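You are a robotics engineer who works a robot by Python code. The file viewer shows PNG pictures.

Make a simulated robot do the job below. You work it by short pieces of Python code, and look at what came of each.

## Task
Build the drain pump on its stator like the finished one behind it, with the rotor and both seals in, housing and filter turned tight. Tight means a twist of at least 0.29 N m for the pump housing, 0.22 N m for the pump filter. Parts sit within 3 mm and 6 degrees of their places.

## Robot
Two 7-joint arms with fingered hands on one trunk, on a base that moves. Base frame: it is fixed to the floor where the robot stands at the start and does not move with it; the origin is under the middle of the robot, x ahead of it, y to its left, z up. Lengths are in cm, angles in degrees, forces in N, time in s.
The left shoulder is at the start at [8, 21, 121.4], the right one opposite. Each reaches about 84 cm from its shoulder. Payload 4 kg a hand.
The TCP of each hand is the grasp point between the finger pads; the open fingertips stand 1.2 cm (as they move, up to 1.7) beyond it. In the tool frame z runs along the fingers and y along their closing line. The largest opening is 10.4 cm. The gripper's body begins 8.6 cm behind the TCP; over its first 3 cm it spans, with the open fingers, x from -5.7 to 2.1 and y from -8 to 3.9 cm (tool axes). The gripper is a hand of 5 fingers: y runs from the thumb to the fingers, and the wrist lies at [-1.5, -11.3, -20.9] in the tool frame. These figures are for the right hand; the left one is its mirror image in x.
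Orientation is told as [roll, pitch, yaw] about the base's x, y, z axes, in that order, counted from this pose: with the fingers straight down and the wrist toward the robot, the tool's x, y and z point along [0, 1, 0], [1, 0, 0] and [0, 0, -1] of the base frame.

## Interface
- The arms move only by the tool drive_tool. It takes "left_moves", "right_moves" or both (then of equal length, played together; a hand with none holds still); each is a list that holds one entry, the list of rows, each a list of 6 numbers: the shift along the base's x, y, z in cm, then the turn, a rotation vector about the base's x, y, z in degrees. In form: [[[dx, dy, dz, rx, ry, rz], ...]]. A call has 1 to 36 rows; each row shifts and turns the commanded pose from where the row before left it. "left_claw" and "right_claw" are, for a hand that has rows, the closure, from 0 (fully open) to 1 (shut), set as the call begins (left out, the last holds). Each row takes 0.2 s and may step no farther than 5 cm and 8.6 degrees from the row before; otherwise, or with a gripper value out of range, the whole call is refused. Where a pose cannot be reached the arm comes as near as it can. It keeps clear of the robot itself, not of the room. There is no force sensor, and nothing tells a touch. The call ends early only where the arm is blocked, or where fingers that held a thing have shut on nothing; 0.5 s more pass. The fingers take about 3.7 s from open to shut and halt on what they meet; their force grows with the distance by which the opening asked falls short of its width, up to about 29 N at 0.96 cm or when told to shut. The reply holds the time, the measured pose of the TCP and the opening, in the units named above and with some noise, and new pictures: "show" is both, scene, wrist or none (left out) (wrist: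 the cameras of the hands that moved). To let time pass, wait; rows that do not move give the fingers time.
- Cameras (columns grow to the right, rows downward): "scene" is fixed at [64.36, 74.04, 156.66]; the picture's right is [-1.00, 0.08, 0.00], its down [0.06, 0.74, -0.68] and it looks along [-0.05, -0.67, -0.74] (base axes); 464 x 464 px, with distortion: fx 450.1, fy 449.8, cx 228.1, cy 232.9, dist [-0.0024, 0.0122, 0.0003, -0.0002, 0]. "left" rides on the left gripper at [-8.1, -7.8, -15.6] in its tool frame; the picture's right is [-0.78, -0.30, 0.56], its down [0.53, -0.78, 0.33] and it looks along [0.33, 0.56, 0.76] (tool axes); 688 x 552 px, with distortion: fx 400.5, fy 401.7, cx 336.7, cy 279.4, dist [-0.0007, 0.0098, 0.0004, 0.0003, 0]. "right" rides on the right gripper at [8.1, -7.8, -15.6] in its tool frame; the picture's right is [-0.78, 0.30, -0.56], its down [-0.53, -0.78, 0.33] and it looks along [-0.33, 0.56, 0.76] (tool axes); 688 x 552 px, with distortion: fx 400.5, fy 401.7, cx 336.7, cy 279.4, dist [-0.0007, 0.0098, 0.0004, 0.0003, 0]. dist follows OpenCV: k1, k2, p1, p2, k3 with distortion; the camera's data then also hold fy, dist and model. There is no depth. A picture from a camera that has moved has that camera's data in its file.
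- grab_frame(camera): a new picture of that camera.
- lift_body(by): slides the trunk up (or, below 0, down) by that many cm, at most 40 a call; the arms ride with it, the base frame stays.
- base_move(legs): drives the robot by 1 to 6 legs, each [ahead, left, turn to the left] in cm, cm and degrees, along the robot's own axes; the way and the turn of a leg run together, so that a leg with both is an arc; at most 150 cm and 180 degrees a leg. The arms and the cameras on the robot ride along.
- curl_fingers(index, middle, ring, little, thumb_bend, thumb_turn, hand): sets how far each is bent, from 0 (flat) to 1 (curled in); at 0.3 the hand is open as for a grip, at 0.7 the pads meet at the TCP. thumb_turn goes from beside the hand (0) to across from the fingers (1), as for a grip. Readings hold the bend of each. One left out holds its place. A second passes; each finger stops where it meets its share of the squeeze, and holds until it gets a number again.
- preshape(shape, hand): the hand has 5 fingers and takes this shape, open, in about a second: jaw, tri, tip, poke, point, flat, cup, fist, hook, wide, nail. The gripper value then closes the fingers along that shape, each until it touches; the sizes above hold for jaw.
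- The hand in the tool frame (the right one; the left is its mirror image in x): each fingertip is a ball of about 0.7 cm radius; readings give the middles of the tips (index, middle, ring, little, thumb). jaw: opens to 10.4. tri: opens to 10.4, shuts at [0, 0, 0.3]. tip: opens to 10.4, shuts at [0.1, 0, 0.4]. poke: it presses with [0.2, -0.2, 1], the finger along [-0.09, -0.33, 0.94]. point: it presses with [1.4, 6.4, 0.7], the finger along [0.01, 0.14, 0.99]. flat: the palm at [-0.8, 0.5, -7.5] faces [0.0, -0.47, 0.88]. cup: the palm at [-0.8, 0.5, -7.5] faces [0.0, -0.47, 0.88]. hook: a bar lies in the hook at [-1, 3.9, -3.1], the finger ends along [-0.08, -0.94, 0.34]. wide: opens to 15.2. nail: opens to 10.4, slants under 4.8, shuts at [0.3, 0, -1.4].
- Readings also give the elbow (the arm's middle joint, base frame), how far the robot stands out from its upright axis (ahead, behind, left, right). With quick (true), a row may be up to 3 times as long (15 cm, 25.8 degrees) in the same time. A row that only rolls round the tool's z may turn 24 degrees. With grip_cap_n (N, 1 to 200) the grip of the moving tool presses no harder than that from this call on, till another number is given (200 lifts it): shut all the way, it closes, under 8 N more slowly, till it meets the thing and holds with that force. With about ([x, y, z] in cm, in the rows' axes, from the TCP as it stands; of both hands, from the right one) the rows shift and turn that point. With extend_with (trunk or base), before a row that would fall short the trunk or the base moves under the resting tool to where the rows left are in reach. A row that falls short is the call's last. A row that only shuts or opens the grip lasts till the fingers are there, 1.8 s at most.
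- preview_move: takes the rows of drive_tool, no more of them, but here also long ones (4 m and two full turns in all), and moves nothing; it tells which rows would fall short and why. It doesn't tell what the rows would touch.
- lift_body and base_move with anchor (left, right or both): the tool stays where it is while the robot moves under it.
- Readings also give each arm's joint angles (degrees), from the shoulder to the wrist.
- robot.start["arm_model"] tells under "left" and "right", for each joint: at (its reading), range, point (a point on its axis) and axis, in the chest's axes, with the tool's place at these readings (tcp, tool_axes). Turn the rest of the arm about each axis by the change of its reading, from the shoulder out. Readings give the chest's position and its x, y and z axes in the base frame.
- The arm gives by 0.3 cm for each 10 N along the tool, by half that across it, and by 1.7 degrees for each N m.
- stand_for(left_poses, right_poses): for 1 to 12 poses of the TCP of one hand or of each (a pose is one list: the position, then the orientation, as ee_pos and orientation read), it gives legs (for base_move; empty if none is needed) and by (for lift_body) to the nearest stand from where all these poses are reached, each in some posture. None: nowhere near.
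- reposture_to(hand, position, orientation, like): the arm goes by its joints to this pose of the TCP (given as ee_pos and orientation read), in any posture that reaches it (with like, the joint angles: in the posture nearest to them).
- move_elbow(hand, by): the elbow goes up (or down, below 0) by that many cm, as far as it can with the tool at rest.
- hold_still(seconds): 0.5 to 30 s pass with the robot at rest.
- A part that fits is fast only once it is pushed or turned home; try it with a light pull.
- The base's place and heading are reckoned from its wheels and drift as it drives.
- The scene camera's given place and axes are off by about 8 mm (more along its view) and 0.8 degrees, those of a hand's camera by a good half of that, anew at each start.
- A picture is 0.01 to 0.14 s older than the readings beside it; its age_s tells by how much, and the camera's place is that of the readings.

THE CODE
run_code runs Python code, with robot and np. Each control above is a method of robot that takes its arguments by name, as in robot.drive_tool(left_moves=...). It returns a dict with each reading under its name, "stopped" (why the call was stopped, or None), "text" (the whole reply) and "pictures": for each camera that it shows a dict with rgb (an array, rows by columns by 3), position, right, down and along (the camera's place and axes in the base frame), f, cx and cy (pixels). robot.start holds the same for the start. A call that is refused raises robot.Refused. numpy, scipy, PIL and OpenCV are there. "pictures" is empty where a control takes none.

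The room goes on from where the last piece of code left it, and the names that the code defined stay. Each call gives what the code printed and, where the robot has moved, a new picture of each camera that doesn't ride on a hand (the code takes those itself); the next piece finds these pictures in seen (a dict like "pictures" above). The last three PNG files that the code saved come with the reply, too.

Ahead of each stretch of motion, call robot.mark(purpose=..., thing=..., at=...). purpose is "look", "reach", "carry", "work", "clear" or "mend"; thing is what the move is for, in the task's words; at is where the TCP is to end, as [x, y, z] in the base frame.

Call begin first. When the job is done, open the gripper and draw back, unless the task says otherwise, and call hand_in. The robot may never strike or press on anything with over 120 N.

Request:
begin()

```text
The code runs in /workdir/runs/start0.
time_s: 0.0
left_ee_pos: [46.02, 31.33, 111.52]
left_orientation: [-0.1, 0.2, 0.0]
left_gripper_width: 10.38
left_shape: jaw
left_bend: [0.3, 0.3, 0.3, 0.3, 0.3, 0.97]
left_fingertips: [[-0.6, 5.77, 0.3], [1.04, 5.95, 0.42], [2.81, 6.02, -0.02], [4.29, 5.8, -1.86], [0.02, -5.89, 0.23]]
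left_joint angles: [52.6, 63.5, -32.9, 110.6, 50.9, -115.4, 18.0]
left_elbow: [23.05, 42.39, 106.58]
right_ee_pos: [52.89, -6.84, 116.43]
right_orientation: [-0.1, 0.1, 0.0]
right_gripper_width: 10.37
right_shape: jaw
right_bend: [0.3, 0.3, 0.3, 0.3, 0.3, 0.97]
right_fingertips: [[0.57, 5.86, 0.3], [-1.07, 5.88, 0.33], [-2.83, 5.87, 0.08], [-4.27, 5.75, -1.83], [-0.01, -5.89, 0.19]]
right_joint angles: [-39.2, 72.2, 23.7, 91.6, -41.4, -115.5, -9.7]
right_elbow: [29.52, -2.85, 110.47]
trunk travel left (down, up): [-58.9, 25.1]
robot x, y, heading: [0.14, 0.04, -0.0]
stands out: [60.5, 27.0, 49.8, 29.9]
chest position: [0.39, 0.17, 121.44]
chest axes: [[1.0, 0.0, -0.0027], [0.0, 1.0, -0.0013], [0.0027, 0.0013, 1.0]]
at 0 s; pictures: scene
```

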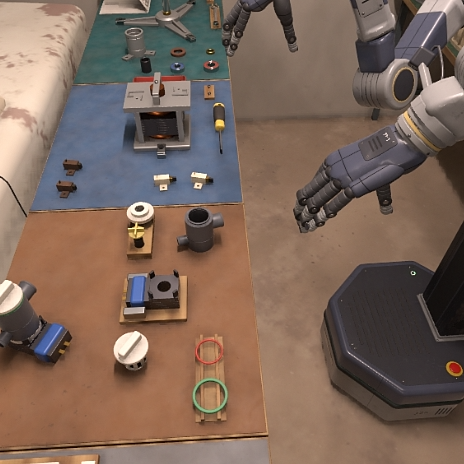

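```python
from PIL import Image
import cv2, json
print(robot.start.keys())
def save(p,name,box=None,scale=1):
    im=Image.fromarray(p['rgb'])
    if box: im=im.crop(box)
    if scale!=1: im=im.resize((int(im.width*scale),int(im.height*scale)),Image.BICUBIC)
    im.save(name)
P={}
for c in ['scene','left','right']:
    r=robot.grab_frame(camera=c)
    P[c]=r['pictures'][c]
    print(c,{k:v for k,v in P[c].items() if k!='rgb'})
save(P['scene'],'s.png',(0,180,260,440),4)
save(P['left'],'l.png')
save(P['right'],'r.png')
print(robot.start['arm_model'])
print([m for m in dir(robot) if not m.startswith('_')])
```

```text
dict_keys(['stopped', 'text', 'time_s', 'left_ee_pos', 'left_orientation', 'left_gripper_width', 'left_shape', 'left_bend', 'left_fingertips', 'left_joint angles', 'left_elbow', 'right_ee_pos', 'right_orientation', 'right_gripper_width', 'right_shape', 'right_bend', 'right_fingertips', 'right_joint angles', 'right_elbow', 'trunk travel left (down, up)', 'robot x, y, heading', 'stands out', 'chest position', 'chest axes', 'pictures', 'arm_model'])
scene {'position': array([ 64.36,  74.04, 156.66]), 'right': array([-0.997,  0.078,  0.   ]), 'down': array([ 0.0575,  0.7351, -0.6755]), 'along': array([-0.0527, -0.6734, -0.7374]), 'f': 450.1, 'cx': 228.1, 'cy': 232.9, 'fy': 449.8, 'dist': array([-0.0024,  0.0122,  0.0003, -0.0002,  0.    ]), 'model': 'radial', 'age_s': 0.108}
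left {'position': array([ 38.24,  23.18, 127.08]), 'right': array([-0.2959, -0.7772, -0.5554]), 'down': array([-0.7779,  0.5335, -0.3321]), 'along': array([ 0.5544,  0.3337, -0.7624]), 'f': 400.5, 'cx': 336.7, 'cy': 279.4, 'fy': 401.7, 'dist': array([-0.0007,  0.0098,  0.0004,  0.0003,  0.    ]), 'model': 'radial', 'age_s': 0.083}
right {'position': array([ 45.13,   1.23, 131.99]), 'right': array([ 0.2977, -0.7757,  0.5564]), 'down': array([-0.777 , -0.5355, -0.3309]), 'along': array([ 0.5547, -0.3339, -0.7622]), 'f': 400.5, 'cx': 336.7, 'cy': 279.4, 'fy': 401.7, 'dist': array([-0.0007,  0.0098,  0.0004,  0.0003,  0.    ]), 'model': 'radial', 'age_s': 0.106}
{'left': {'at': [52.6, 63.5, -32.9, 110.57, 50.91, -115.43, 18.04], 'range': [[-107.0, 107.0], [-66.0, 124.0], [-147.0, 147.0], [2.0, 147.0], [-164.0, 164.0], [-115.0, 115.0], [-172.0, 172.0]], 'point': [[7.66, 20.83, 7.06], [7.68, 20.84, 0.06], [12.58, 27.24, -3.94], [22.7, 42.25, -14.76], [25.29, 38.24, -6.2], [33.94, 32.51, 11.37], [38.17, 32.52, 5.8]], 'axis': [[-0.0027, -0.0013, 1.0], [0.7944, -0.6073, 0.0013], [-0.5447, -0.7116, 0.4438], [0.5211, -0.7018, -0.4856], [-0.4238, 0.2811, -0.861], [-0.2464, -0.9506, -0.189], [-0.6052, -0.0014, 0.7961]], 'slides': [False, False, False, False, False, False, False], 'tcp': [45.37, 31.05, -9.51], 'tool_axes': [[-0.0001, 1.0, 0.0017], [1.0, 0.0001, 0.0042], [0.0042, 0.0017, -1.0]]}, 'right': {'at': [-39.22, 72.21, 23.74, 91.59, -41.44, -115.46, -9.67], 'range': [[-107.0, 107.0], [-66.0, 124.0], [-147.0, 147.0], [2.0, 147.0], [-164.0, 164.0], [-115.0, 115.0], [-172.0, 172.0]], 'point': [[7.66, -21.17, 7.0], [7.68, -21.16, 0.0], [14.32, -15.74, -2.72], [28.89, -2.81, -10.83], [31.69, -5.48, -1.82], [40.84, -8.6, 16.15], [45.08, -8.59, 10.58]], 'axis': [[0.0027, 0.0013, -1.0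], [0.6323, -0.7747, 0.0007], [0.7385, 0.6024, -0.3028], [0.4845, -0.7864, -0.3831], [0.4483, -0.1529, 0.8807], [-0.1341, -0.9856, -0.1029], [0.6053, 0.0008, -0.796]], 'slides': [False, False, False, False, False, False, False], 'tcp': [52.28, -7.08, -4.72], 'tool_axes': [[0.0003, 1.0, 0.0012], [1.0, -0.0003, 0.0044], [0.0044, 0.0012, -1.0]]}}
['Refused', 'start']
at 0 s; pictures: s.png, l.png, r.png
```

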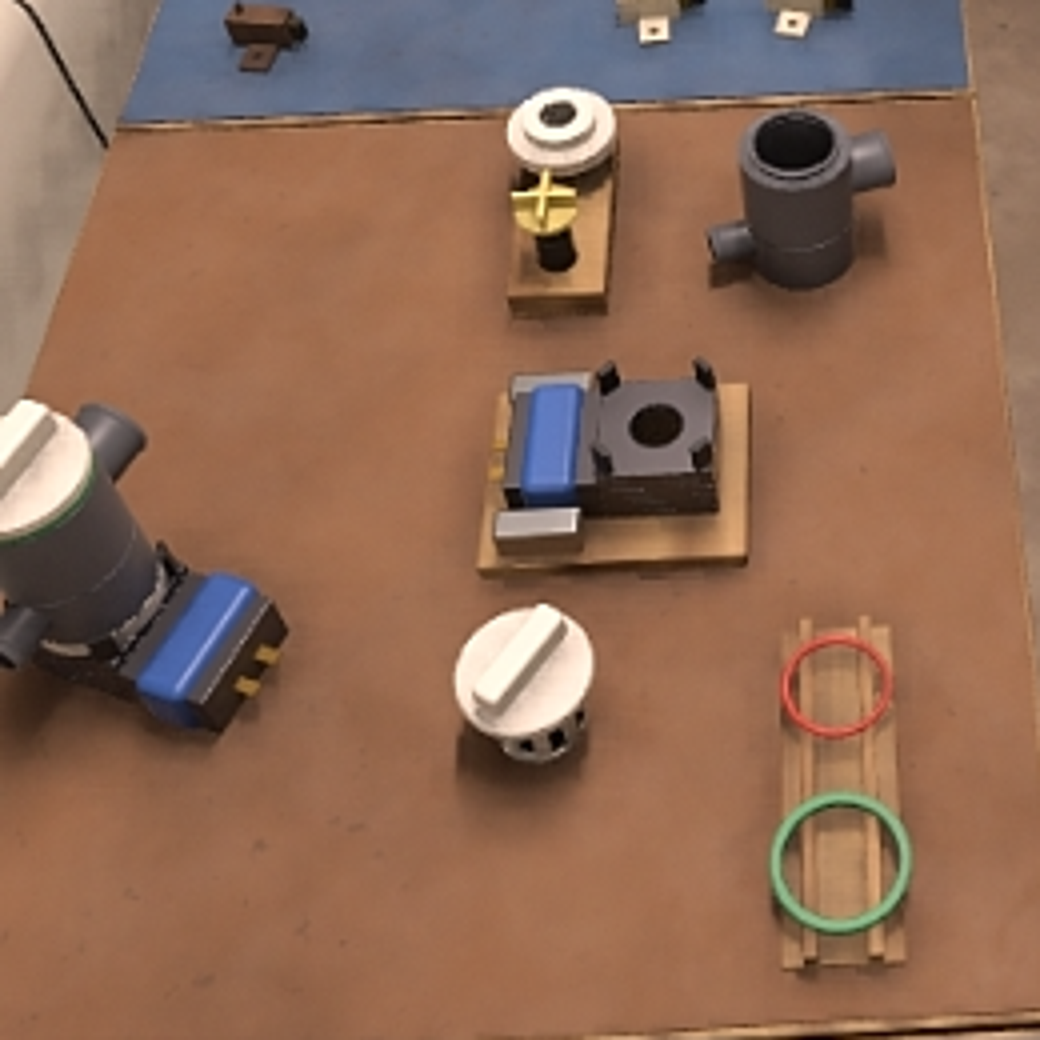

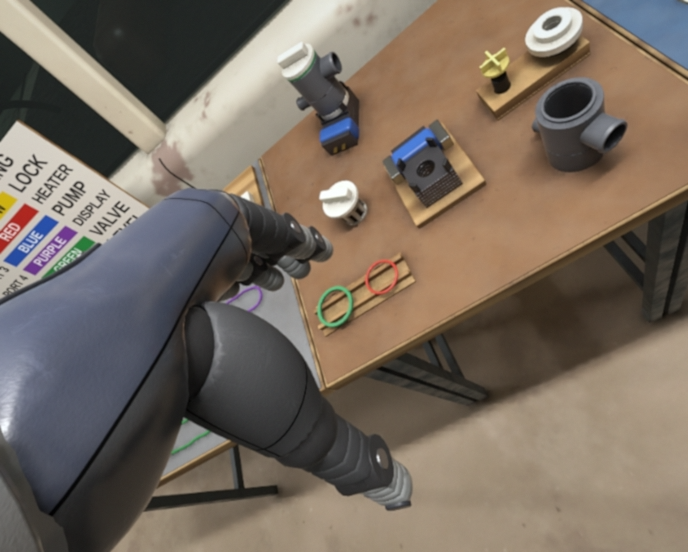

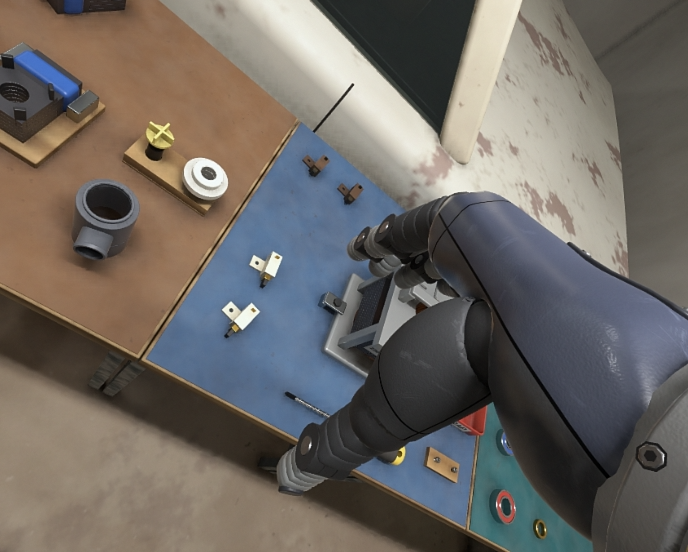

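```python
def avg(c,n=8):
    ps=[robot.grab_frame(camera=c)['pictures'][c] for i in range(n)]
    p=dict(ps[-1]); p['rgb']=np.clip(np.mean([q['rgb'].astype(float) for q in ps],0)+.5,0,255).astype(np.uint8)
    for k in ['position','right','down','along']: p[k]=np.mean([q[k] for q in ps],0)
    return p
for c in ['scene','left','right']: P[c]=avg(c)
P0=dict(P)
save(P['left'],'l.png',(260,20,500,240),4.5)
save(P['left'],'l2.png',(450,0,650,190),5)
save(P['right'],'r.png',(0,20,250,280),4)
```

```text
at 0 s; pictures: l.png, l2.png, r.png
```

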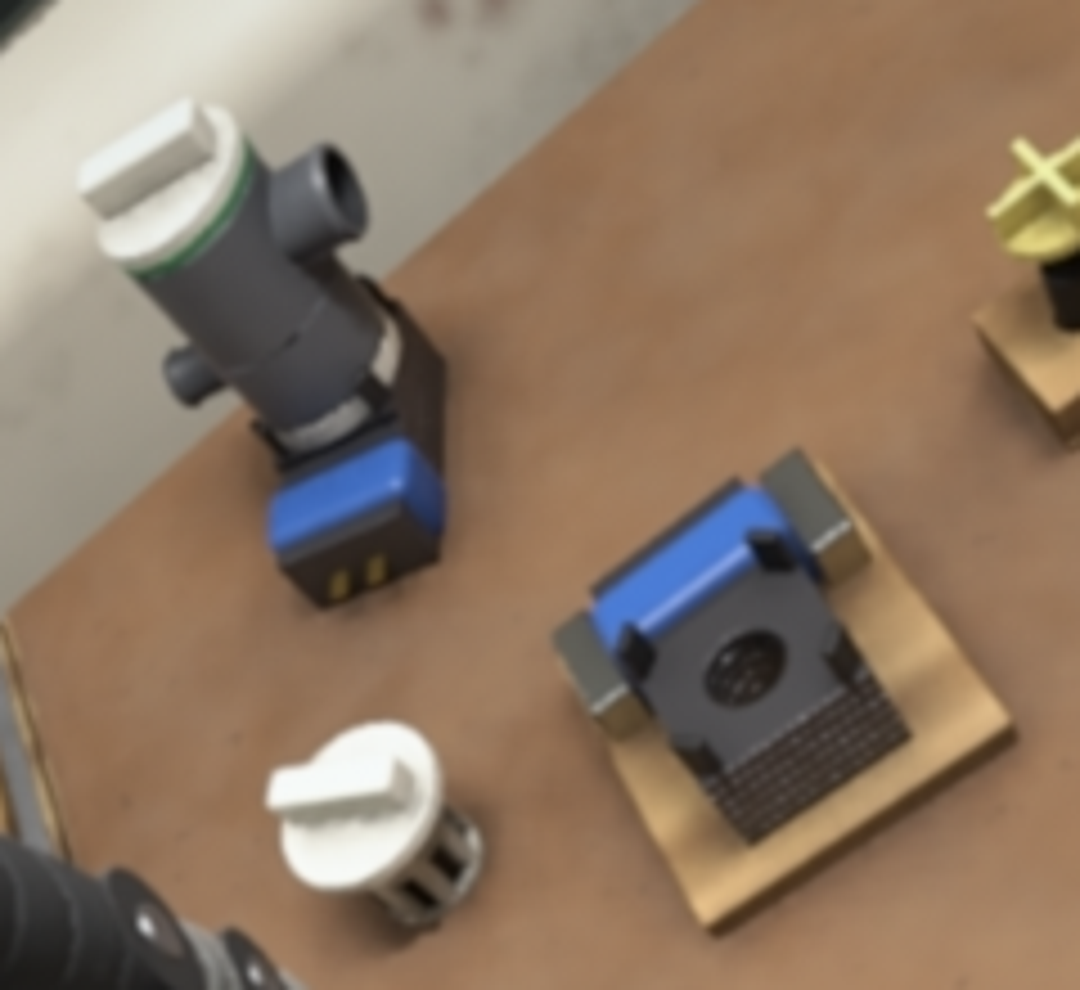

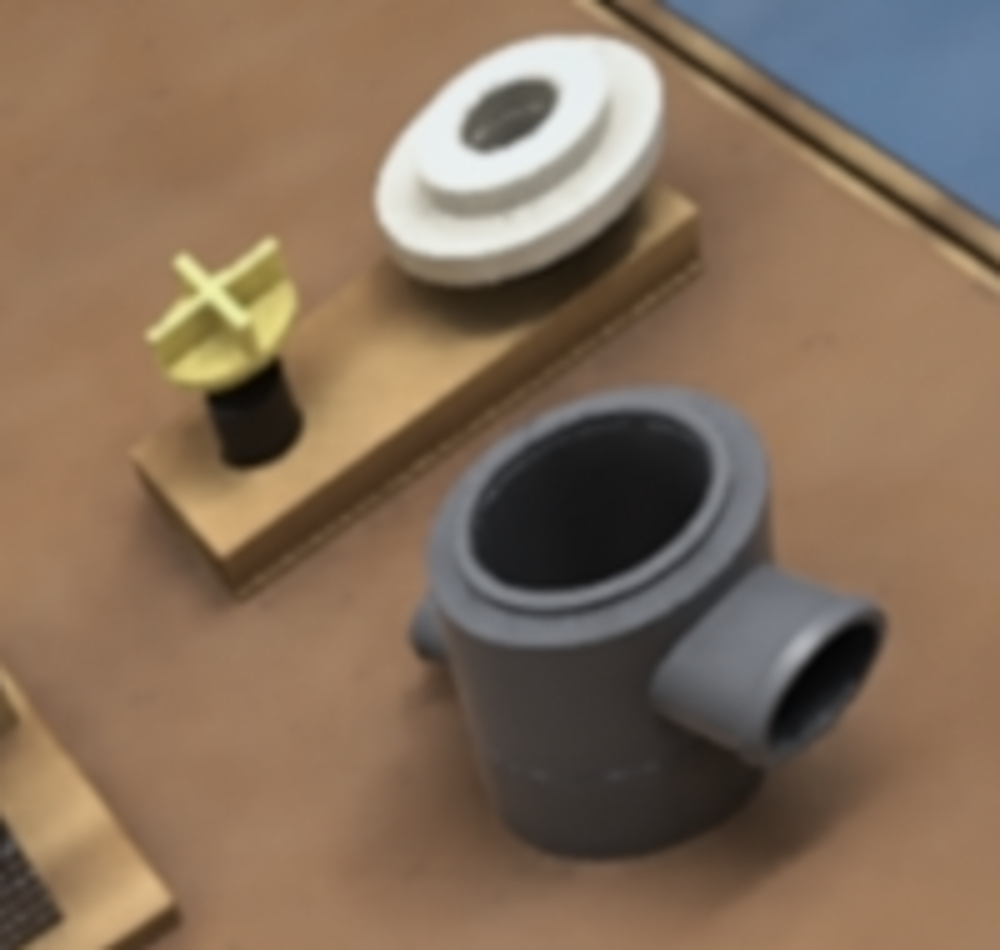

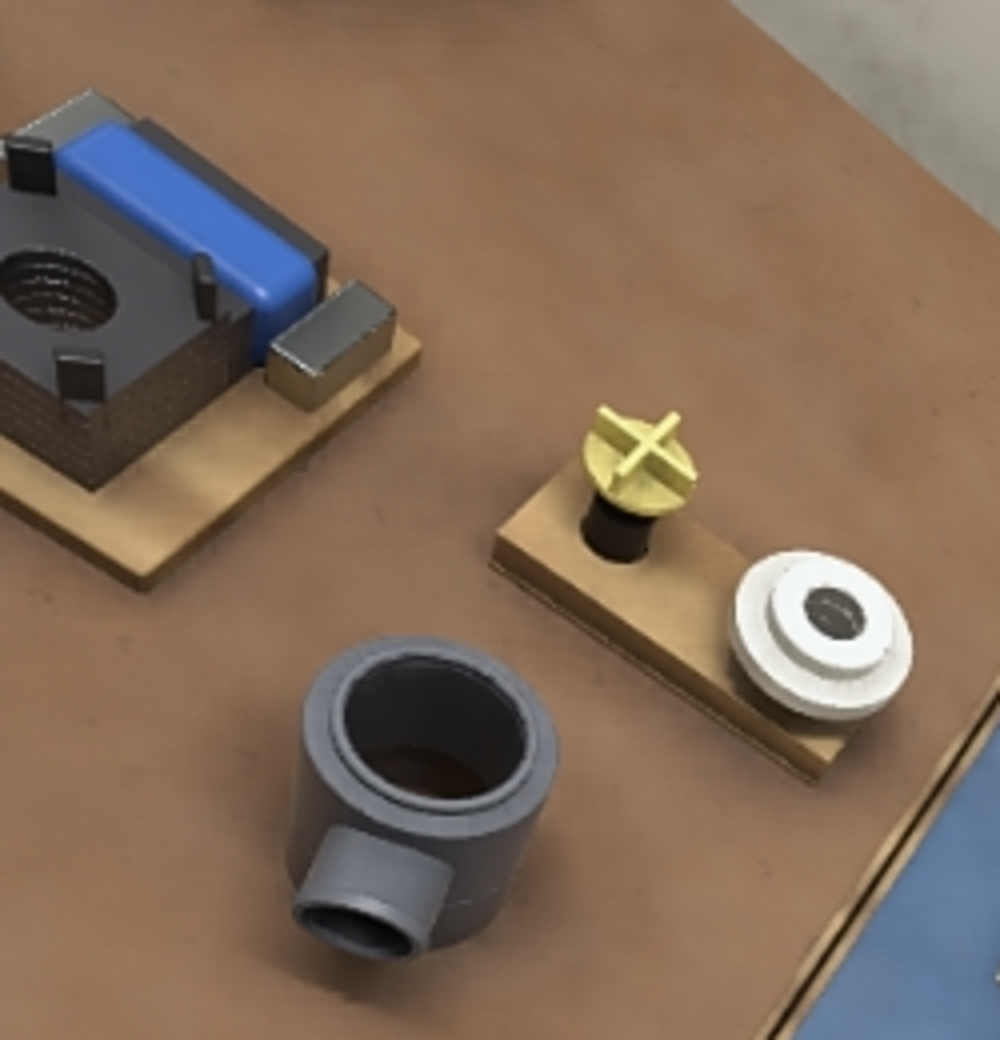

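```python
from scipy.spatial.transform import Rotation as Rot
from scipy.optimize import least_squares
np.set_printoptions(precision=2,suppress=True,linewidth=150)
def Km(p): return np.array([[p['f'],0,p['cx']],[0,p['fy'],p['cy']],[0,0,1.]])
def Rm(p):
    R=np.array([p['right'],p['down'],p['along']]).T
    u,s,v=np.linalg.svd(R); return u@v
def ray(p,uv):
    x=cv2.undistortPoints(np.array([[uv]],float),Km(p),np.array(p['dist'],float))[0,0]
    d=Rm(p)@np.array([x[0],x[1],1]); return np.array(p['position'],float),d/np.linalg.norm(d)
def proj(p,X):
    X=np.atleast_2d(np.array(X,float)); c=(X-p['position'])@Rm(p)
    x=c[:,0]/c[:,2]; y=c[:,1]/c[:,2]; k1,k2,p1,p2,k3=p['dist']; r2=x*x+y*y
    g=1+k1*r2+k2*r2*r2+k3*r2**3
    xd=x*g+2*p1*x*y+p2*(r2+2*x*x); yd=y*g+p1*(r2+2*y*y)+2*p2*x*y
    return np.c_[p['f']*xd+p['cx'],p['fy']*yd+p['cy']]
def tri(obs):
    A=np.zeros((3,3));b=np.zeros(3);rs=[]
    for p,uv in obs:
        o,d=ray(p,uv);M=np.eye(3)-np.outer(d,d);A+=M;b+=M@o;rs.append((o,M))
    X=np.linalg.solve(A,b); return X,np.array([np.linalg.norm(M@(X-o)) for o,M in rs])
def onz(p,uv,z):
    o,d=ray(p,uv); return o+d*(z-o[2])/d[2]
def U(box,s): return lambda x,y:(box[0]+(x+.5)/s-.5,box[1]+(y+.5)/s-.5)
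S=U((0,180),4);L1=U((260,20),4.5);L2=U((450,0),5);R1=U((0,20),4)
s,l,r=P0['scene'],P0['left'],P0['right']
pts={'bore':[(s,S(657,425)),(l,L1(746,668)),(r,R1(57,290))],
'rotor':[(s,S(544,201)),(l,L2(212,290)),(r,R1(644,446))],
'can':[(s,S(558,114)),(l,L2(509,115)),(r,R1(834,612))],
'hous':[(s,S(795,141)),(l,L2(591,499)),(r,R1(436,726))],
'filter':[(s,S(519,655)),(l,L1(334,780))],
'red':[(s,S(836,686)),(l,(382,277))],
'green':[(s,S(841,862)),(l,(335.5,306.5))],
'b1':[(s,S(749,384)),(l,L1(1012,719)),(r,R1(143,576))],
'b2':[(s,S(746,556)),(l,L1(708,922))],
'w1':[(s,S(606,293)),(l,L2(225,558)),(r,R1(497,532))],
'tcorner':[(s,S(973,92)),(r,(141,357))],
}
for k,v in pts.items(): print(k,*tri(v))
save(P0['scene'],'s.png',(0,260,120,380),8)
save(P0['scene'],'s2.png',(110,190,240,330),7)
save(P0['left'],'l.png',(300,240,430,350),8)
```

```text
bore [72.81 23.71 88.15] [0.39 0.14 0.45]
rotor [78.33 11.02 90.36] [0.26 0.11 0.25]
can [78.    4.24 89.54] [0.13 0.28 0.25]
hous [65.69  9.77 92.24] [0.35 0.26 0.49]
filter [78.   35.69 89.11] [0.23 0.23]
red [65.01 35.8  84.72] [0.28 0.28]
green [65.25 43.55 84.52] [0.34 0.34]
b1 [68.8  18.97 84.73] [0.52 0.11 0.53]
b2 [68.84 28.75 84.52] [0.31 0.31]
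w1 [75.82 13.41 85.72] [0.34 0.17 0.44]
tcorner [55.65 -1.05 84.88] [0.63 0.63]
at 0 s; pictures: s.png, s2.png, l.png
```

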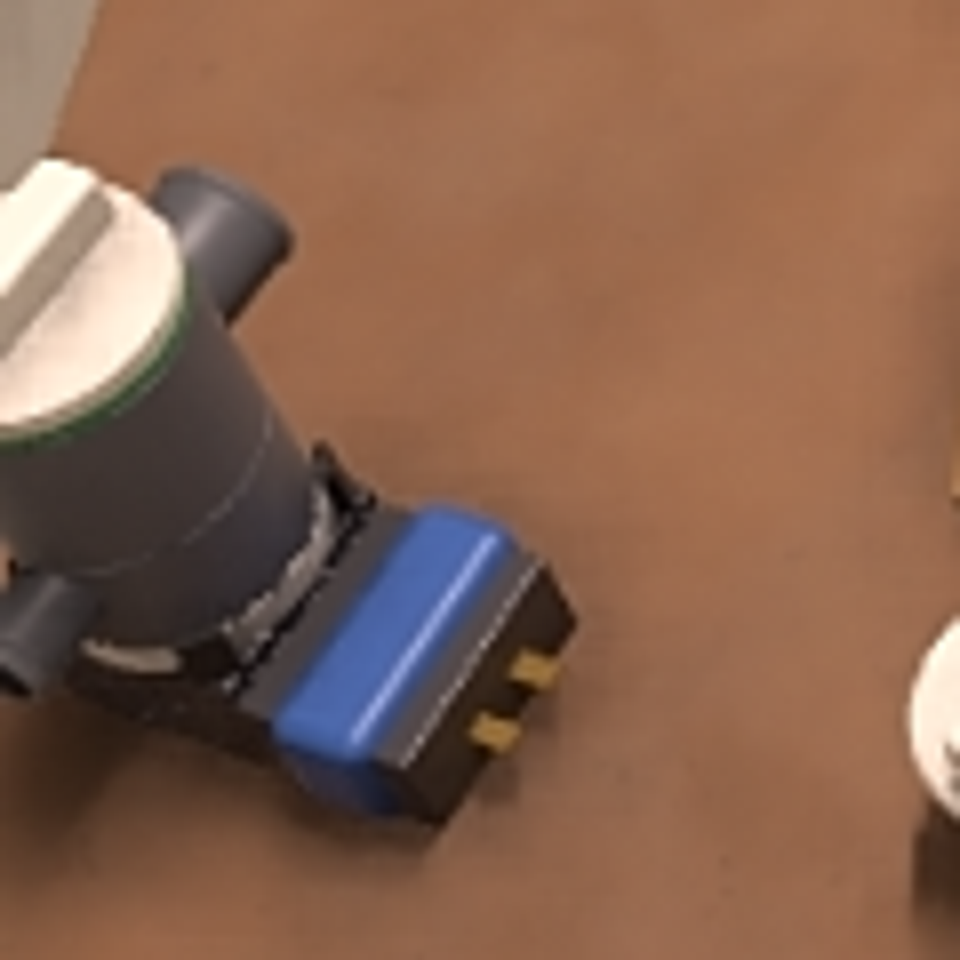

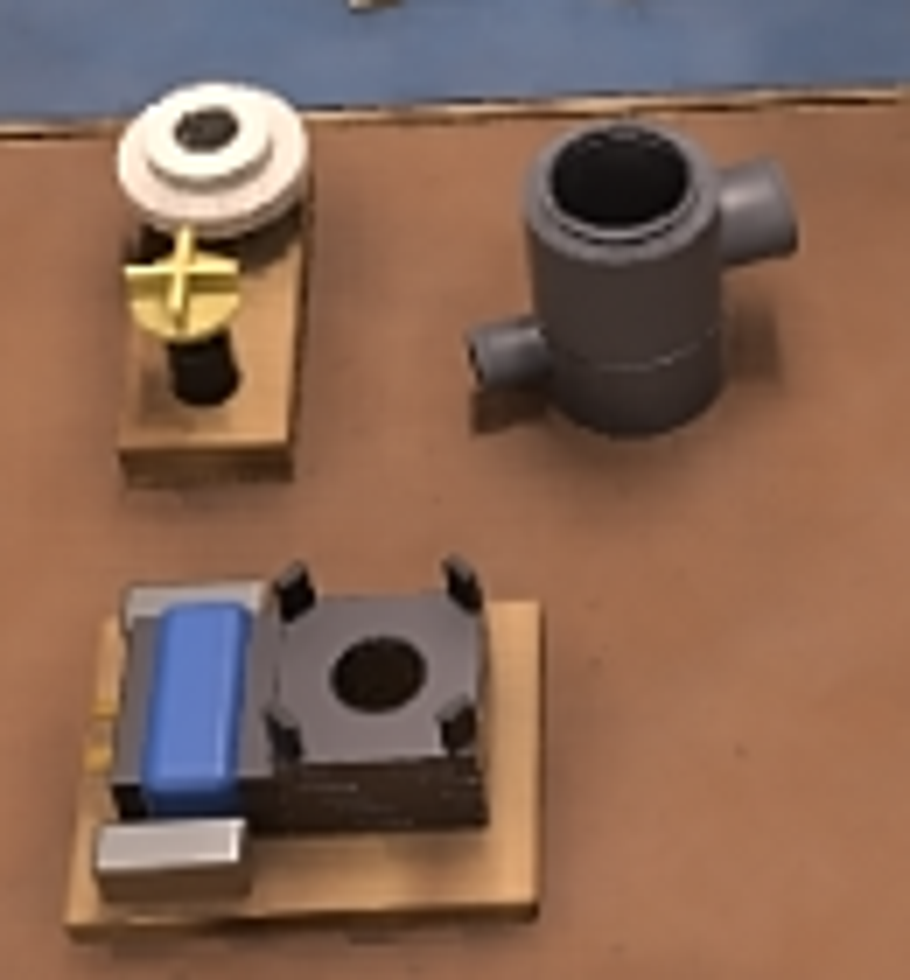

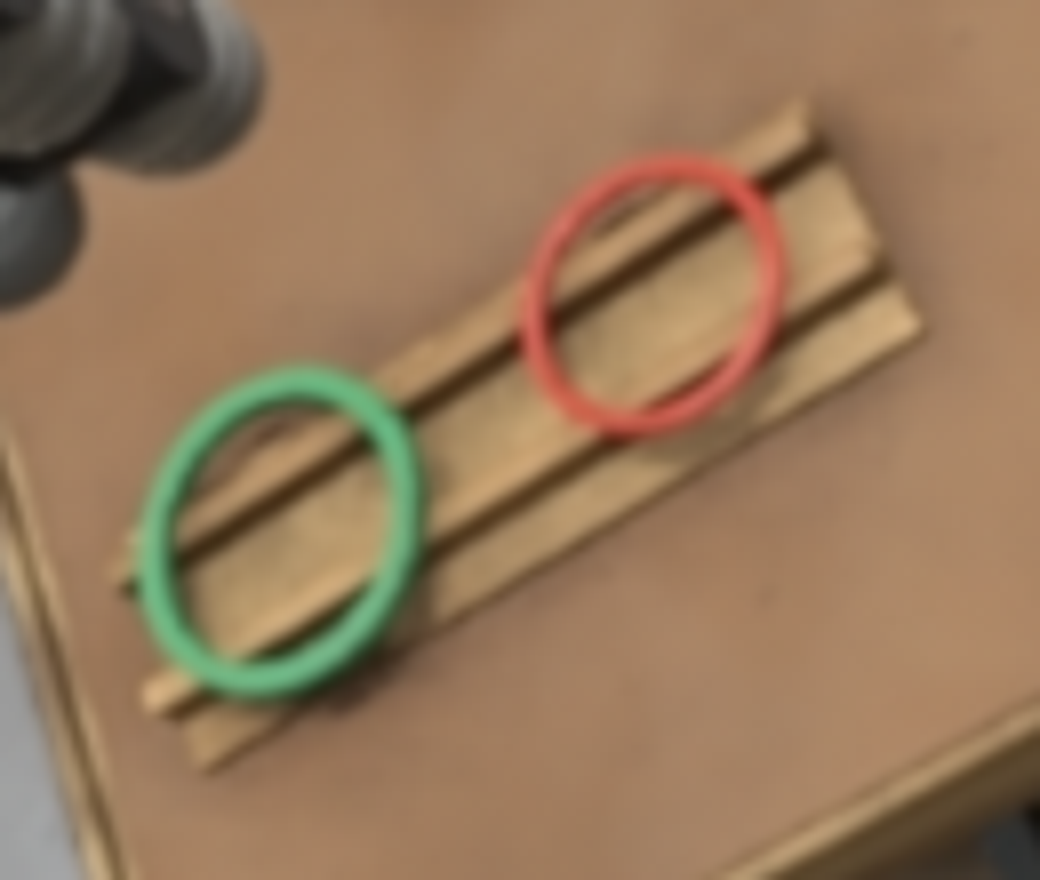

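```python
AM=robot.start['arm_model']
R0=np.array([[0,1,0],[1,0,0],[0,0,-1.]]).T
def Rori(o): return Rot.from_euler('xyz',o,degrees=True).as_matrix()@R0
def ori_of(R): return Rot.from_matrix(R@R0.T).as_euler('xyz',degrees=True)
def rod(a,t):
    K=np.array([[0,-a[2],a[1]],[a[2],0,-a[0]],[-a[1],a[0],0]]); return np.eye(3)+np.sin(t)*K+(1-np.cos(t))*K@K
def fk(h,q,full=False):
    m=AM[h];R=np.eye(3);t=np.zeros(3);ps=[];axs=[]
    for i in range(7):
        a=np.array(m['axis'][i]);a=a/np.linalg.norm(a);p=np.array(m['point'][i])
        ps.append(R@p+t);axs.append(R@a)
        Ri=rod(a,np.radians(q[i]-m['at'][i]));t=t+R@(p-Ri@p);R=R@Ri
    T=R@np.array(m['tcp'])+t;RT=R@np.array(m['tool_axes']).T
    return (T,RT,np.array(ps),np.array(axs)) if full else (T,RT)
def ik(h,pos,R,q0,marg=3):
    rg=np.array(AM[h]['range']);q=np.clip(np.array(q0,float),rg[:,0]+marg,rg[:,1]-marg)
    for it in range(80):
        T,RT,ps,axs=fk(h,q,True)
        e=np.r_[pos-T,20*Rot.from_matrix(R@RT.T).as_rotvec()]
        if np.linalg.norm(e)<0.03: return q,True
        J=np.r_[np.cross(axs,T-ps).T,20*axs.T]
        for k in range(3):
            dq=np.degrees(J.T@np.linalg.solve(J@J.T+1*np.eye(6),e))
            bad=((q<=rg[:,0]+marg+1e-6)&(dq<0))|((q>=rg[:,1]-marg-1e-6)&(dq>0))
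            if not bad.any(): break
            J[:,bad]=0
        dq*=min(1,15/max(1e-9,abs(dq).max()));q=np.clip(q+dq,rg[:,0]+marg,rg[:,1]-marg)
    return q,False
def yawrange(h,pos):
    q0=[10,60,-20,70,20,-70,0] if h=='left' else [10,60,-20,70,20,-70,0]
    q,ok=ik(h,np.array(pos,float),Rori([0,0,0]),q0)
    if not ok: return None
    out=[]
    for sg in(-1,1):
        qq=q;y=0
        while abs(y)<200:
            q2,ok=ik(h,np.array(pos,float),Rori([0,0,y+sg*10]),qq)
            if not ok:break
            qq=q2;y+=sg*10
        out.append(y)
    return out
for dx in (48,54,60):
  for dy in (0,10):
    for dz in (-22,-32,-42):
        print(dx,dy,dz,yawrange('left',[dx,dy,dz]),yawrange('right',[dx,dy,dz]))
print(robot.stand_for(left_poses=[[65,43.5,85,0,0,0],[78,35.7,89,0,0,0],[72.8,23.7,100,0,0,30],[72.8,23.7,100,0,0,-90]],right_poses=[[78,4.2,89,0,0,0],[72.8,23.7,89,0,0,0],[72.8,23.7,95,0,0,90],[72.8,23.7,95,0,0,-30]])['text'])
for uv in [(322,322),(327,295),(340,385),(362,265)]: print(onz(s,uv,25),onz(s,uv,15))
```

```text
48 0 -22 [-200, 140] [-140, 190]
48 0 -32 [-200, 150] [-150, 200]
48 0 -42 [-170, 130] [-130, 170]
48 10 -22 [-200, 170] [-100, 160]
48 10 -32 [-200, 170] [-90, 150]
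48 10 -42 [-200, 160] [-80, 140]
54 0 -22 [-150, 110] [-110, 150]
54 0 -32 [-140, 110] [-110, 140]
54 0 -42 [-120, 90] [-90, 120]
54 10 -22 [-160, 140] [-70, 130]
54 10 -32 [-170, 150] [-70, 120]
54 10 -42 [-130, 120] [-50, 110]
60 0 -22 [-110, 80] [-80, 110]
60 0 -32 [-110, 80] [-80, 110]
60 0 -42 [-90, 60] [-60, 90]
60 10 -22 [-120, 110] [-50, 100]
60 10 -32 [-110, 100] [-50, 90]
60 10 -42 [-100, 90] [-30, 80]
legs: [[22.5, 15.0, 0.0]]
by: 0.0
[26.68 -3.27 25.  ] [23.82 -9.14 15.  ]
[ 22.54 -13.9   25.  ] [ 19.36 -20.58  15.  ]
[26.03 18.76 25.  ] [23.12 14.56 15.  ]
[  6.5  -26.14  25.  ] [  2.1  -33.75  15.  ]
at 0 s; pictures: scene
```

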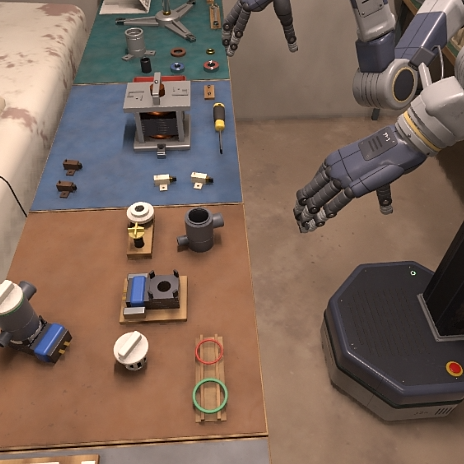

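```python
robot.mark(purpose='reach',thing='drain pump parts',at=[73.9,15.2,116.4])
r=robot.base_move(legs=[[21,22,0]])
print(r['text'])
P1={c:avg(c) for c in ['scene','left','right']}
save(P1['left'],'l.png',None,1.5);save(P1['right'],'r.png',None,1.5)
print(robot.grab_frame(camera='right').keys())
```

```text
time_s: 2.5
left_ee_pos: [67.04, 53.5, 111.48]
left_orientation: [-0.2, 0.3, 0.1]
left_gripper_width: 10.38
left_shape: jaw
left_bend: [0.3, 0.3, 0.3, 0.3, 0.3, 0.97]
left_fingertips: [[-0.6, 5.77, 0.3], [1.04, 5.95, 0.42], [2.81, 6.02, -0.02], [4.29, 5.8, -1.86], [0.02, -5.89, 0.23]]
left_joint angles: [52.6, 63.5, -32.9, 110.3, 50.9, -115.4, 18.0]
left_elbow: [44.04, 64.25, 106.49]
right_ee_pos: [74.01, 15.45, 116.28]
right_orientation: [-0.2, 0.2, 0.1]
right_gripper_width: 10.37
right_shape: jaw
right_bend: [0.3, 0.3, 0.3, 0.3, 0.3, 0.97]
right_fingertips: [[0.57, 5.86, 0.3], [-1.07, 5.88, 0.33], [-2.83, 5.87, 0.08], [-4.27, 5.75, -1.83], [-0.01, -5.89, 0.19]]
right_joint angles: [-39.2, 72.3, 23.7, 91.4, -41.5, -115.5, -9.7]
right_elbow: [50.26, 19.17, 110.7]
trunk travel left (down, up): [-58.9, 25.1]
robot x, y, heading: [21.1, 22.23, 0.1]
stands out: [60.6, 27.0, 49.9, 29.8]
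chest position: [21.37, 22.09, 121.38]
chest axes: [[1.0, 0.0009, -0.0034], [-0.0009, 1.0, -0.0021], [0.0034, 0.0021, 1.0]]
dict_keys(['stopped', 'text', 'taken', 'pictures'])
at 3 s; pictures: scene, l.png, r.png
```

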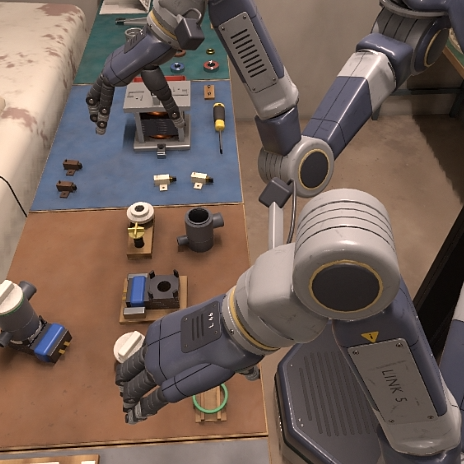

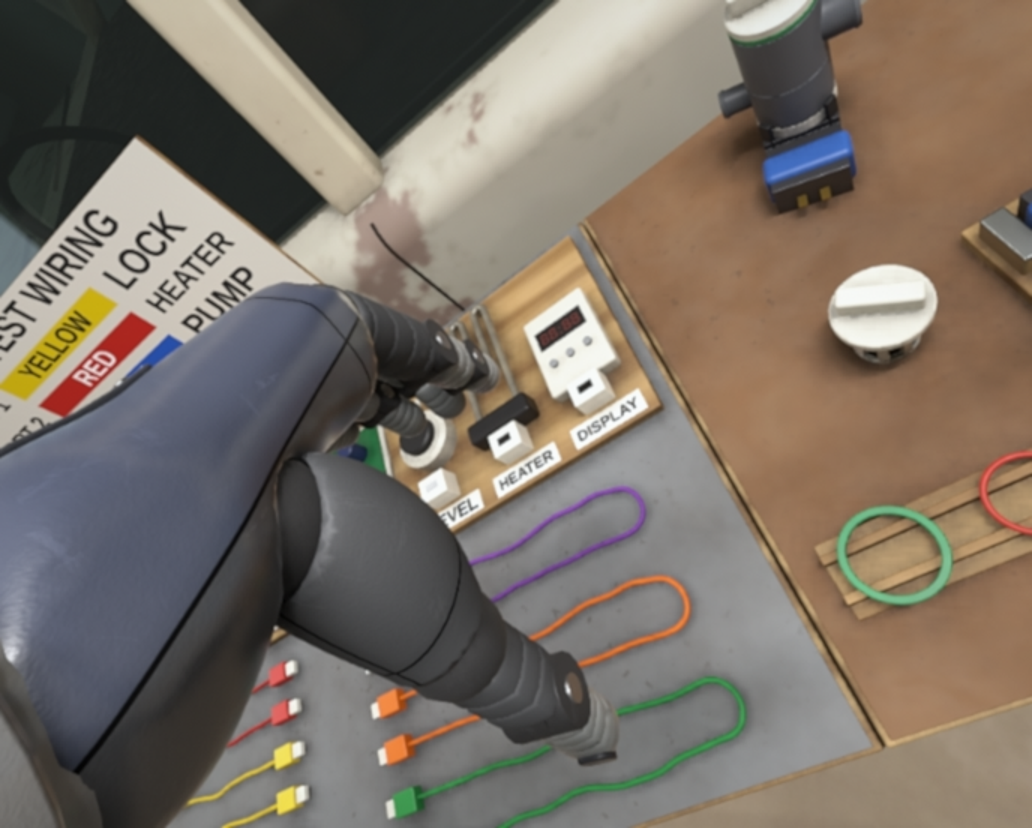

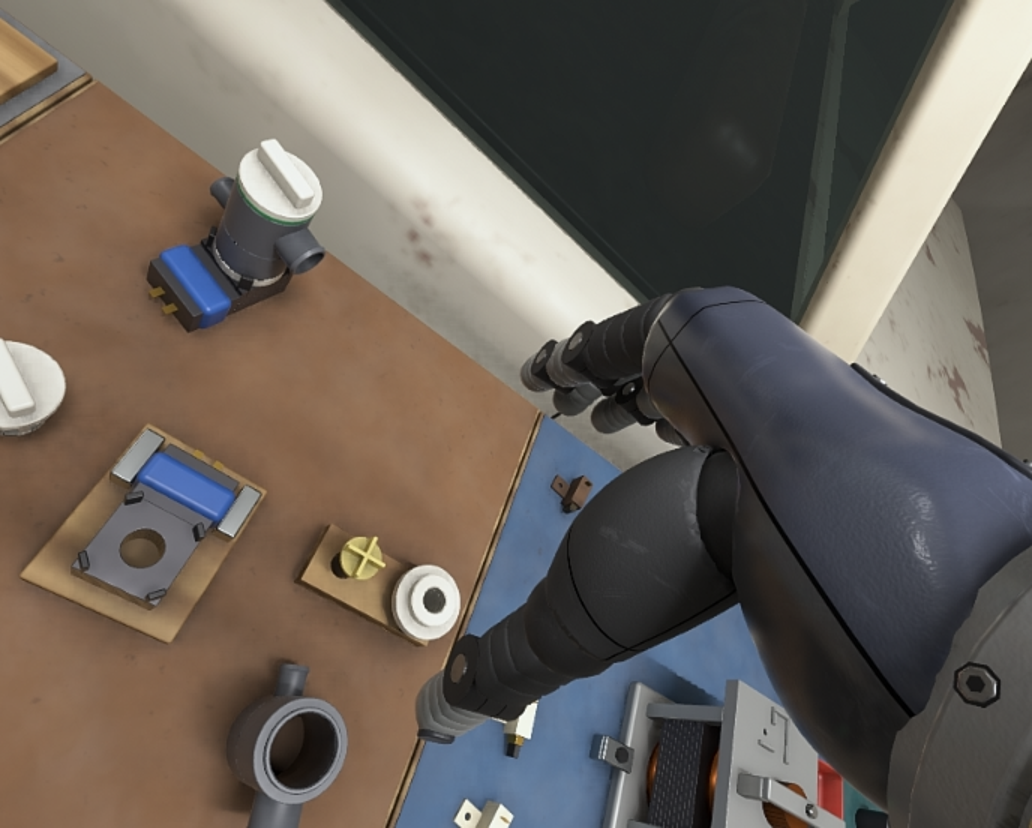

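```python
save(P1['right'],'r1.png',(85,80,235,230),7)
save(P1['right'],'r2.png',(5,270,190,440),6)
save(P1['right'],'r3.png',(140,340,320,552),5)
g=robot.grab_frame(camera='right');print(g['text'],g['taken'])
for i in range(4):
    p=robot.grab_frame(camera='right')['pictures']['right'];print(p['position'],p['along']*100)
```

```text
taken 
[ 66.37  23.38 131.89] [ 55.33 -33.68 -76.19]
[ 66.37  23.38 131.89] [ 55.33 -33.68 -76.19]
[ 66.37  23.38 131.89] [ 55.33 -33.68 -76.19]
[ 66.37  23.38 131.89] [ 55.33 -33.68 -76.19]
at 3 s; pictures: r1.png, r2.png, r3.png
```

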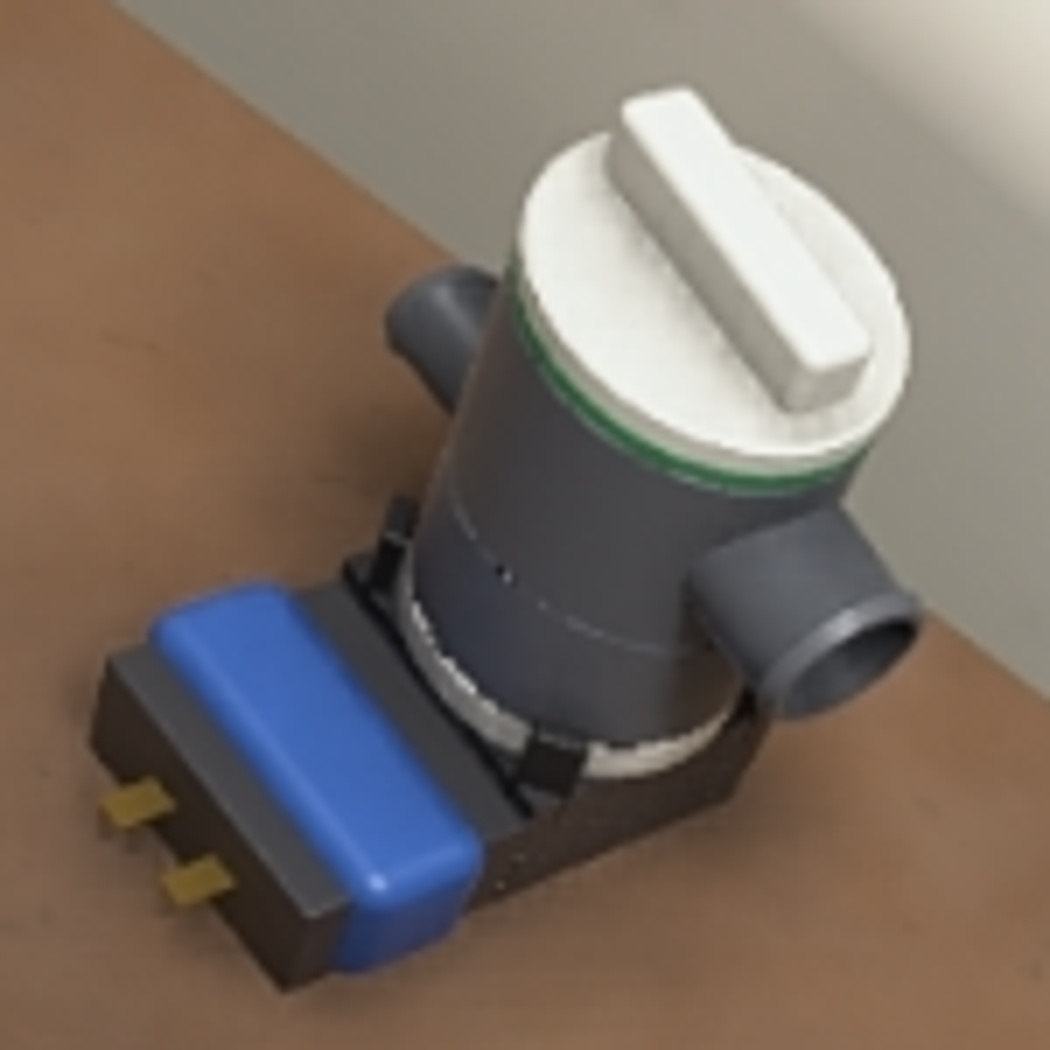

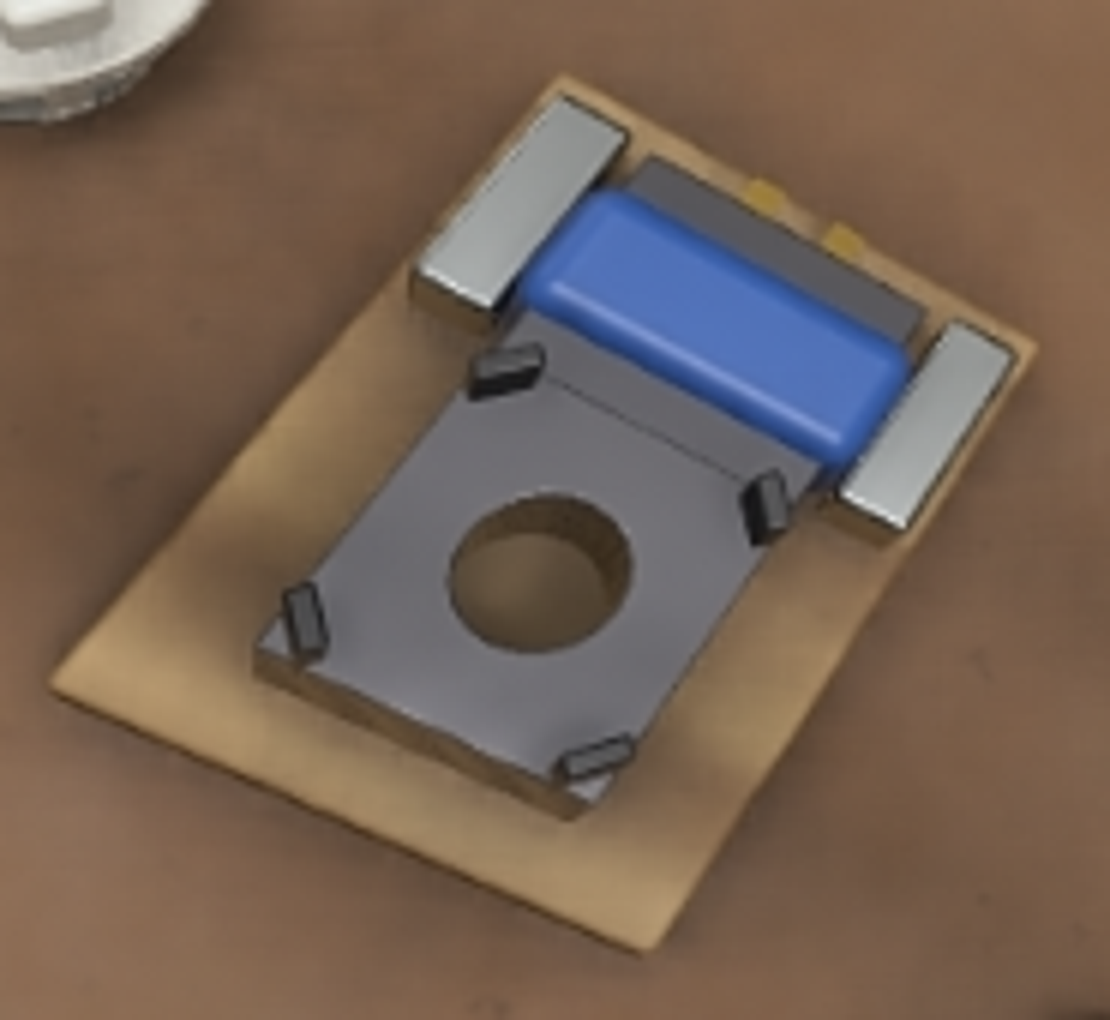

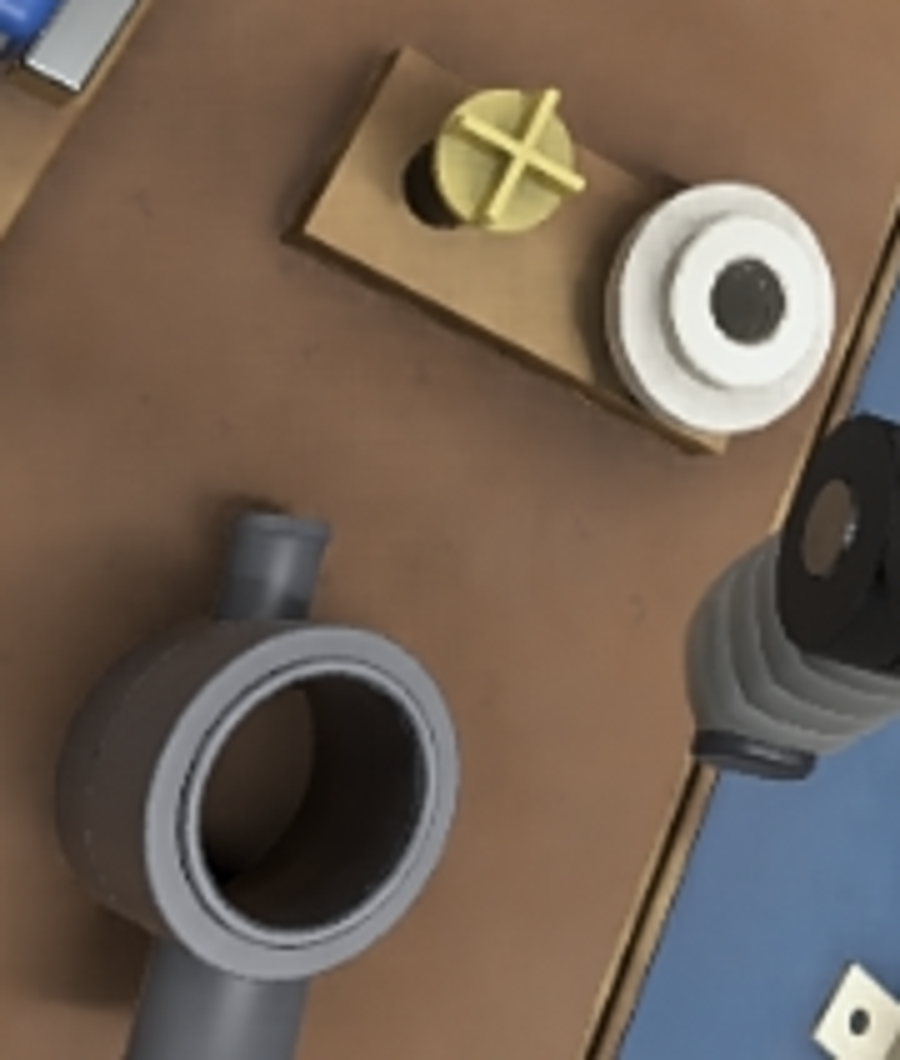

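```python
last=r
def pose(h,r=None):
    r=r or last
    return np.array(r[h+'_ee_pos'],float),Rori(r[h+'_orientation'])
CMD={h:pose(h) for h in('left','right')}
def path_rows(h,wps,v=3.0,w=7.0,n=None,start=None,rad=3.0):
    # wps: list of (pos, ori); rounded polyline with eased speed
    p0,Ra=start or CMD[h]
    ps=[p0]+[np.array(p,float) for p,o in wps]; Rs=[Ra]+[(Rori(o) if np.ndim(o)==1 else o) for p,o in wps]
    L=[max(np.linalg.norm(ps[i+1]-ps[i])/v,np.degrees(Rot.from_matrix(Rs[i+1]@Rs[i].T).magnitude())/w,1e-3) for i in range(len(wps))]
    cs=np.r_[0,np.cumsum(L)]
    def lin(t):
        t=np.clip(t,0,cs[-1]);i=min(np.searchsorted(cs,t,'right')-1,len(L)-1);f=(t-cs[i])/L[i]
        return ps[i]+f*(ps[i+1]-ps[i]),Rot.from_rotvec(f*Rot.from_matrix(Rs[i+1]@Rs[i].T).as_rotvec()).as_matrix()@Rs[i]
    def at(t):
        p,R=lin(t)
        for i in range(1,len(L)):
            b=min(rad/v,L[i-1]*.45,L[i]*.45)
            if abs(t-cs[i])<b:
                f=(t-cs[i]+b)/(2*b);p=(1-f)**2*lin(cs[i]-b)[0]+2*f*(1-f)*ps[i]+f*f*lin(cs[i]+b)[0]
        return p,R
    n=n or int(np.ceil(cs[-1]+1.2))
    wt=np.minimum(1,np.minimum(np.arange(n)+.8,n-np.arange(n)-.2)/1.9); ts=np.r_[0,np.cumsum(wt)]/wt.sum()*cs[-1]
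    Q=[at(t) for t in ts]
    rows=[[*map(float,Q[i+1][0]-Q[i][0]),*map(float,Rot.from_matrix(Q[i+1][1]@Q[i][1].T).as_rotvec(degrees=True))] for i in range(n)]
    return rows,(ps[-1],Rs[-1])
def rep(h):
    print('t',last['time_s'],h,last[h+'_ee_pos'],last[h+'_orientation'],'w',last[h+'_gripper_width'],'| cmd',CMD[h][0],ori_of(CMD[h][1]),'stopped:',last['stopped'])
def go(h,wps,claw=None,v=3.0,w=7.0,n=None,rad=3.0,quiet=False,**kw):
    global last
    rows,end=path_rows(h,wps,v,w,n,rad=rad)
    a={h+'_moves':[rows]}
    if claw is not None:a[h+'_claw']=claw
    last=robot.drive_tool(**a,**kw); CMD[h]=end
    if last['stopped']: print(last['text'])
    if not quiet: rep(h)
    return last
def grip(h,claw,n=1,**kw):
    global last
    last=robot.drive_tool(**{h+'_moves':[[[0]*6]*n],h+'_claw':claw},**kw);rep(h);print(last[h+'_fingertips'],last[h+'_bend'])
def prev(h,wps,**k):
    rows,end=path_rows(h,wps,**k);print(robot.preview_move(**{h+'_moves':[rows]})['text'])
V={'s0':P0['scene'],'l0':P0['left'],'r0':P0['right'],'s1':P1['scene'],'l1':P1['left'],'r1':P1['right']}
for k in V: V[k]['rd']=robot.start if k[1]=='0' else last; V[k]['cam']={'s':'scene','l':'left','r':'right'}[k[0]]
def snap(name,n=4):
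    c={'s':'scene','l':'left','r':'right'}[name[0]];p=avg(c,n);p['rd']=last;p['cam']=c;V[name]=p;return p
print(tri([(V['r0'],R1(834,612)),(V['r1'],U((140,340),5)(747,300)),(V['l0'],L2(509,115))]))
print(tri([(V['r0'],R1(57,290)),(V['r1'],U((5,270),6)(540,572)),(V['l0'],L1(746,668))]))
prev('right',[([78,4.5,97],[0,0,0])])
robot.mark(purpose='reach',thing='rotor can (white)',at=[78,4.5,89.5])
last=robot.preshape(shape='tri',hand='right');print(last['right_fingertips'],last['right_bend'])
go('right',[([77.8,4.8,97.5],[0,0,0])],claw=0.22)
print(last['text'])
save(snap('r2'),'r.png',None,1.5)
```

```text
(array([79.73,  3.99, 87.78]), array([0.24, 0.23, 0.36]))
(array([74.23, 24.04, 86.71]), array([0.22, 0.17, 0.19]))
every row is in reach
right fingertips at the last pose, as now bent (base frame): [[83.6, 4.7, 96.9], [83.7, 3.0, 96.8], [83.7, 1.3, 97.2], [83.5, -0.2, 99.1], [71.9, 4.1, 97.0]]
[[0.94, 5.83, 0.28], [-0.98, 5.9, 0.32], [-2.49, -0.72, -5.02], [-3.74, -0.75, -5.6], [0.0, -6.02, 0.2]] [0.31, 0.3, 0.92, 0.92, 0.3, 0.97]
t 6.3 right [77.48, 4.68, 97.52] [-0.1, 0.1, 0.0] w 8.07 | cmd [77.8  4.8 97.5] [0. 0. 0.] stopped: None
time_s: 6.3
left_ee_pos: [67.07, 53.4, 111.6]
left_orientation: [-0.1, 0.2, 0.1]
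left_gripper_width: 10.38
left_shape: jaw
left_bend: [0.3, 0.3, 0.3, 0.3, 0.3, 0.97]
left_fingertips: [[-0.6, 5.77, 0.3], [1.04, 5.95, 0.42], [2.81, 6.02, -0.02], [4.29, 5.8, -1.86], [0.02, -5.89, 0.23]]
left_joint angles: [52.7, 63.5, -32.9, 110.3, 50.9, -115.3, 17.8]
left_elbow: [43.96, 64.38, 106.48]
right_ee_pos: [77.48, 4.68, 97.52]
right_orientation: [-0.1, 0.1, 0.0]
right_gripper_width: 8.07
right_shape: tri
right_bend: [0.39, 0.39, 0.95, 0.96, 0.39, 0.98]
right_fingertips: [[0.89, 4.7, 0.4], [-0.92, 4.73, 0.35], [-2.52, -0.75, -5.56], [-3.6, -0.79, -6.19], [0.0, -4.8, 0.35]]
right_joint angles: [-39.2, 50.1, 51.9, 96.3, -28.8, -89.3, -24.3]
right_elbow: [45.58, 16.31, 100.94]
right joints allow a turn about the tool's z of: [140.0, -140.0]
trunk travel left (down, up): [-58.9, 25.1]
robot x, y, heading: [21.11, 22.24, 0.0]
stands out: [63.9, 27.0, 49.8, 30.0]
chest position: [21.32, 22.06, 121.5]
chest axes: [[1.0, 0.0008, -0.0026], [-0.0008, 1.0, -0.0011], [0.0026, 0.0011, 1.0]]
at 6 s; pictures: scene, r.png
```

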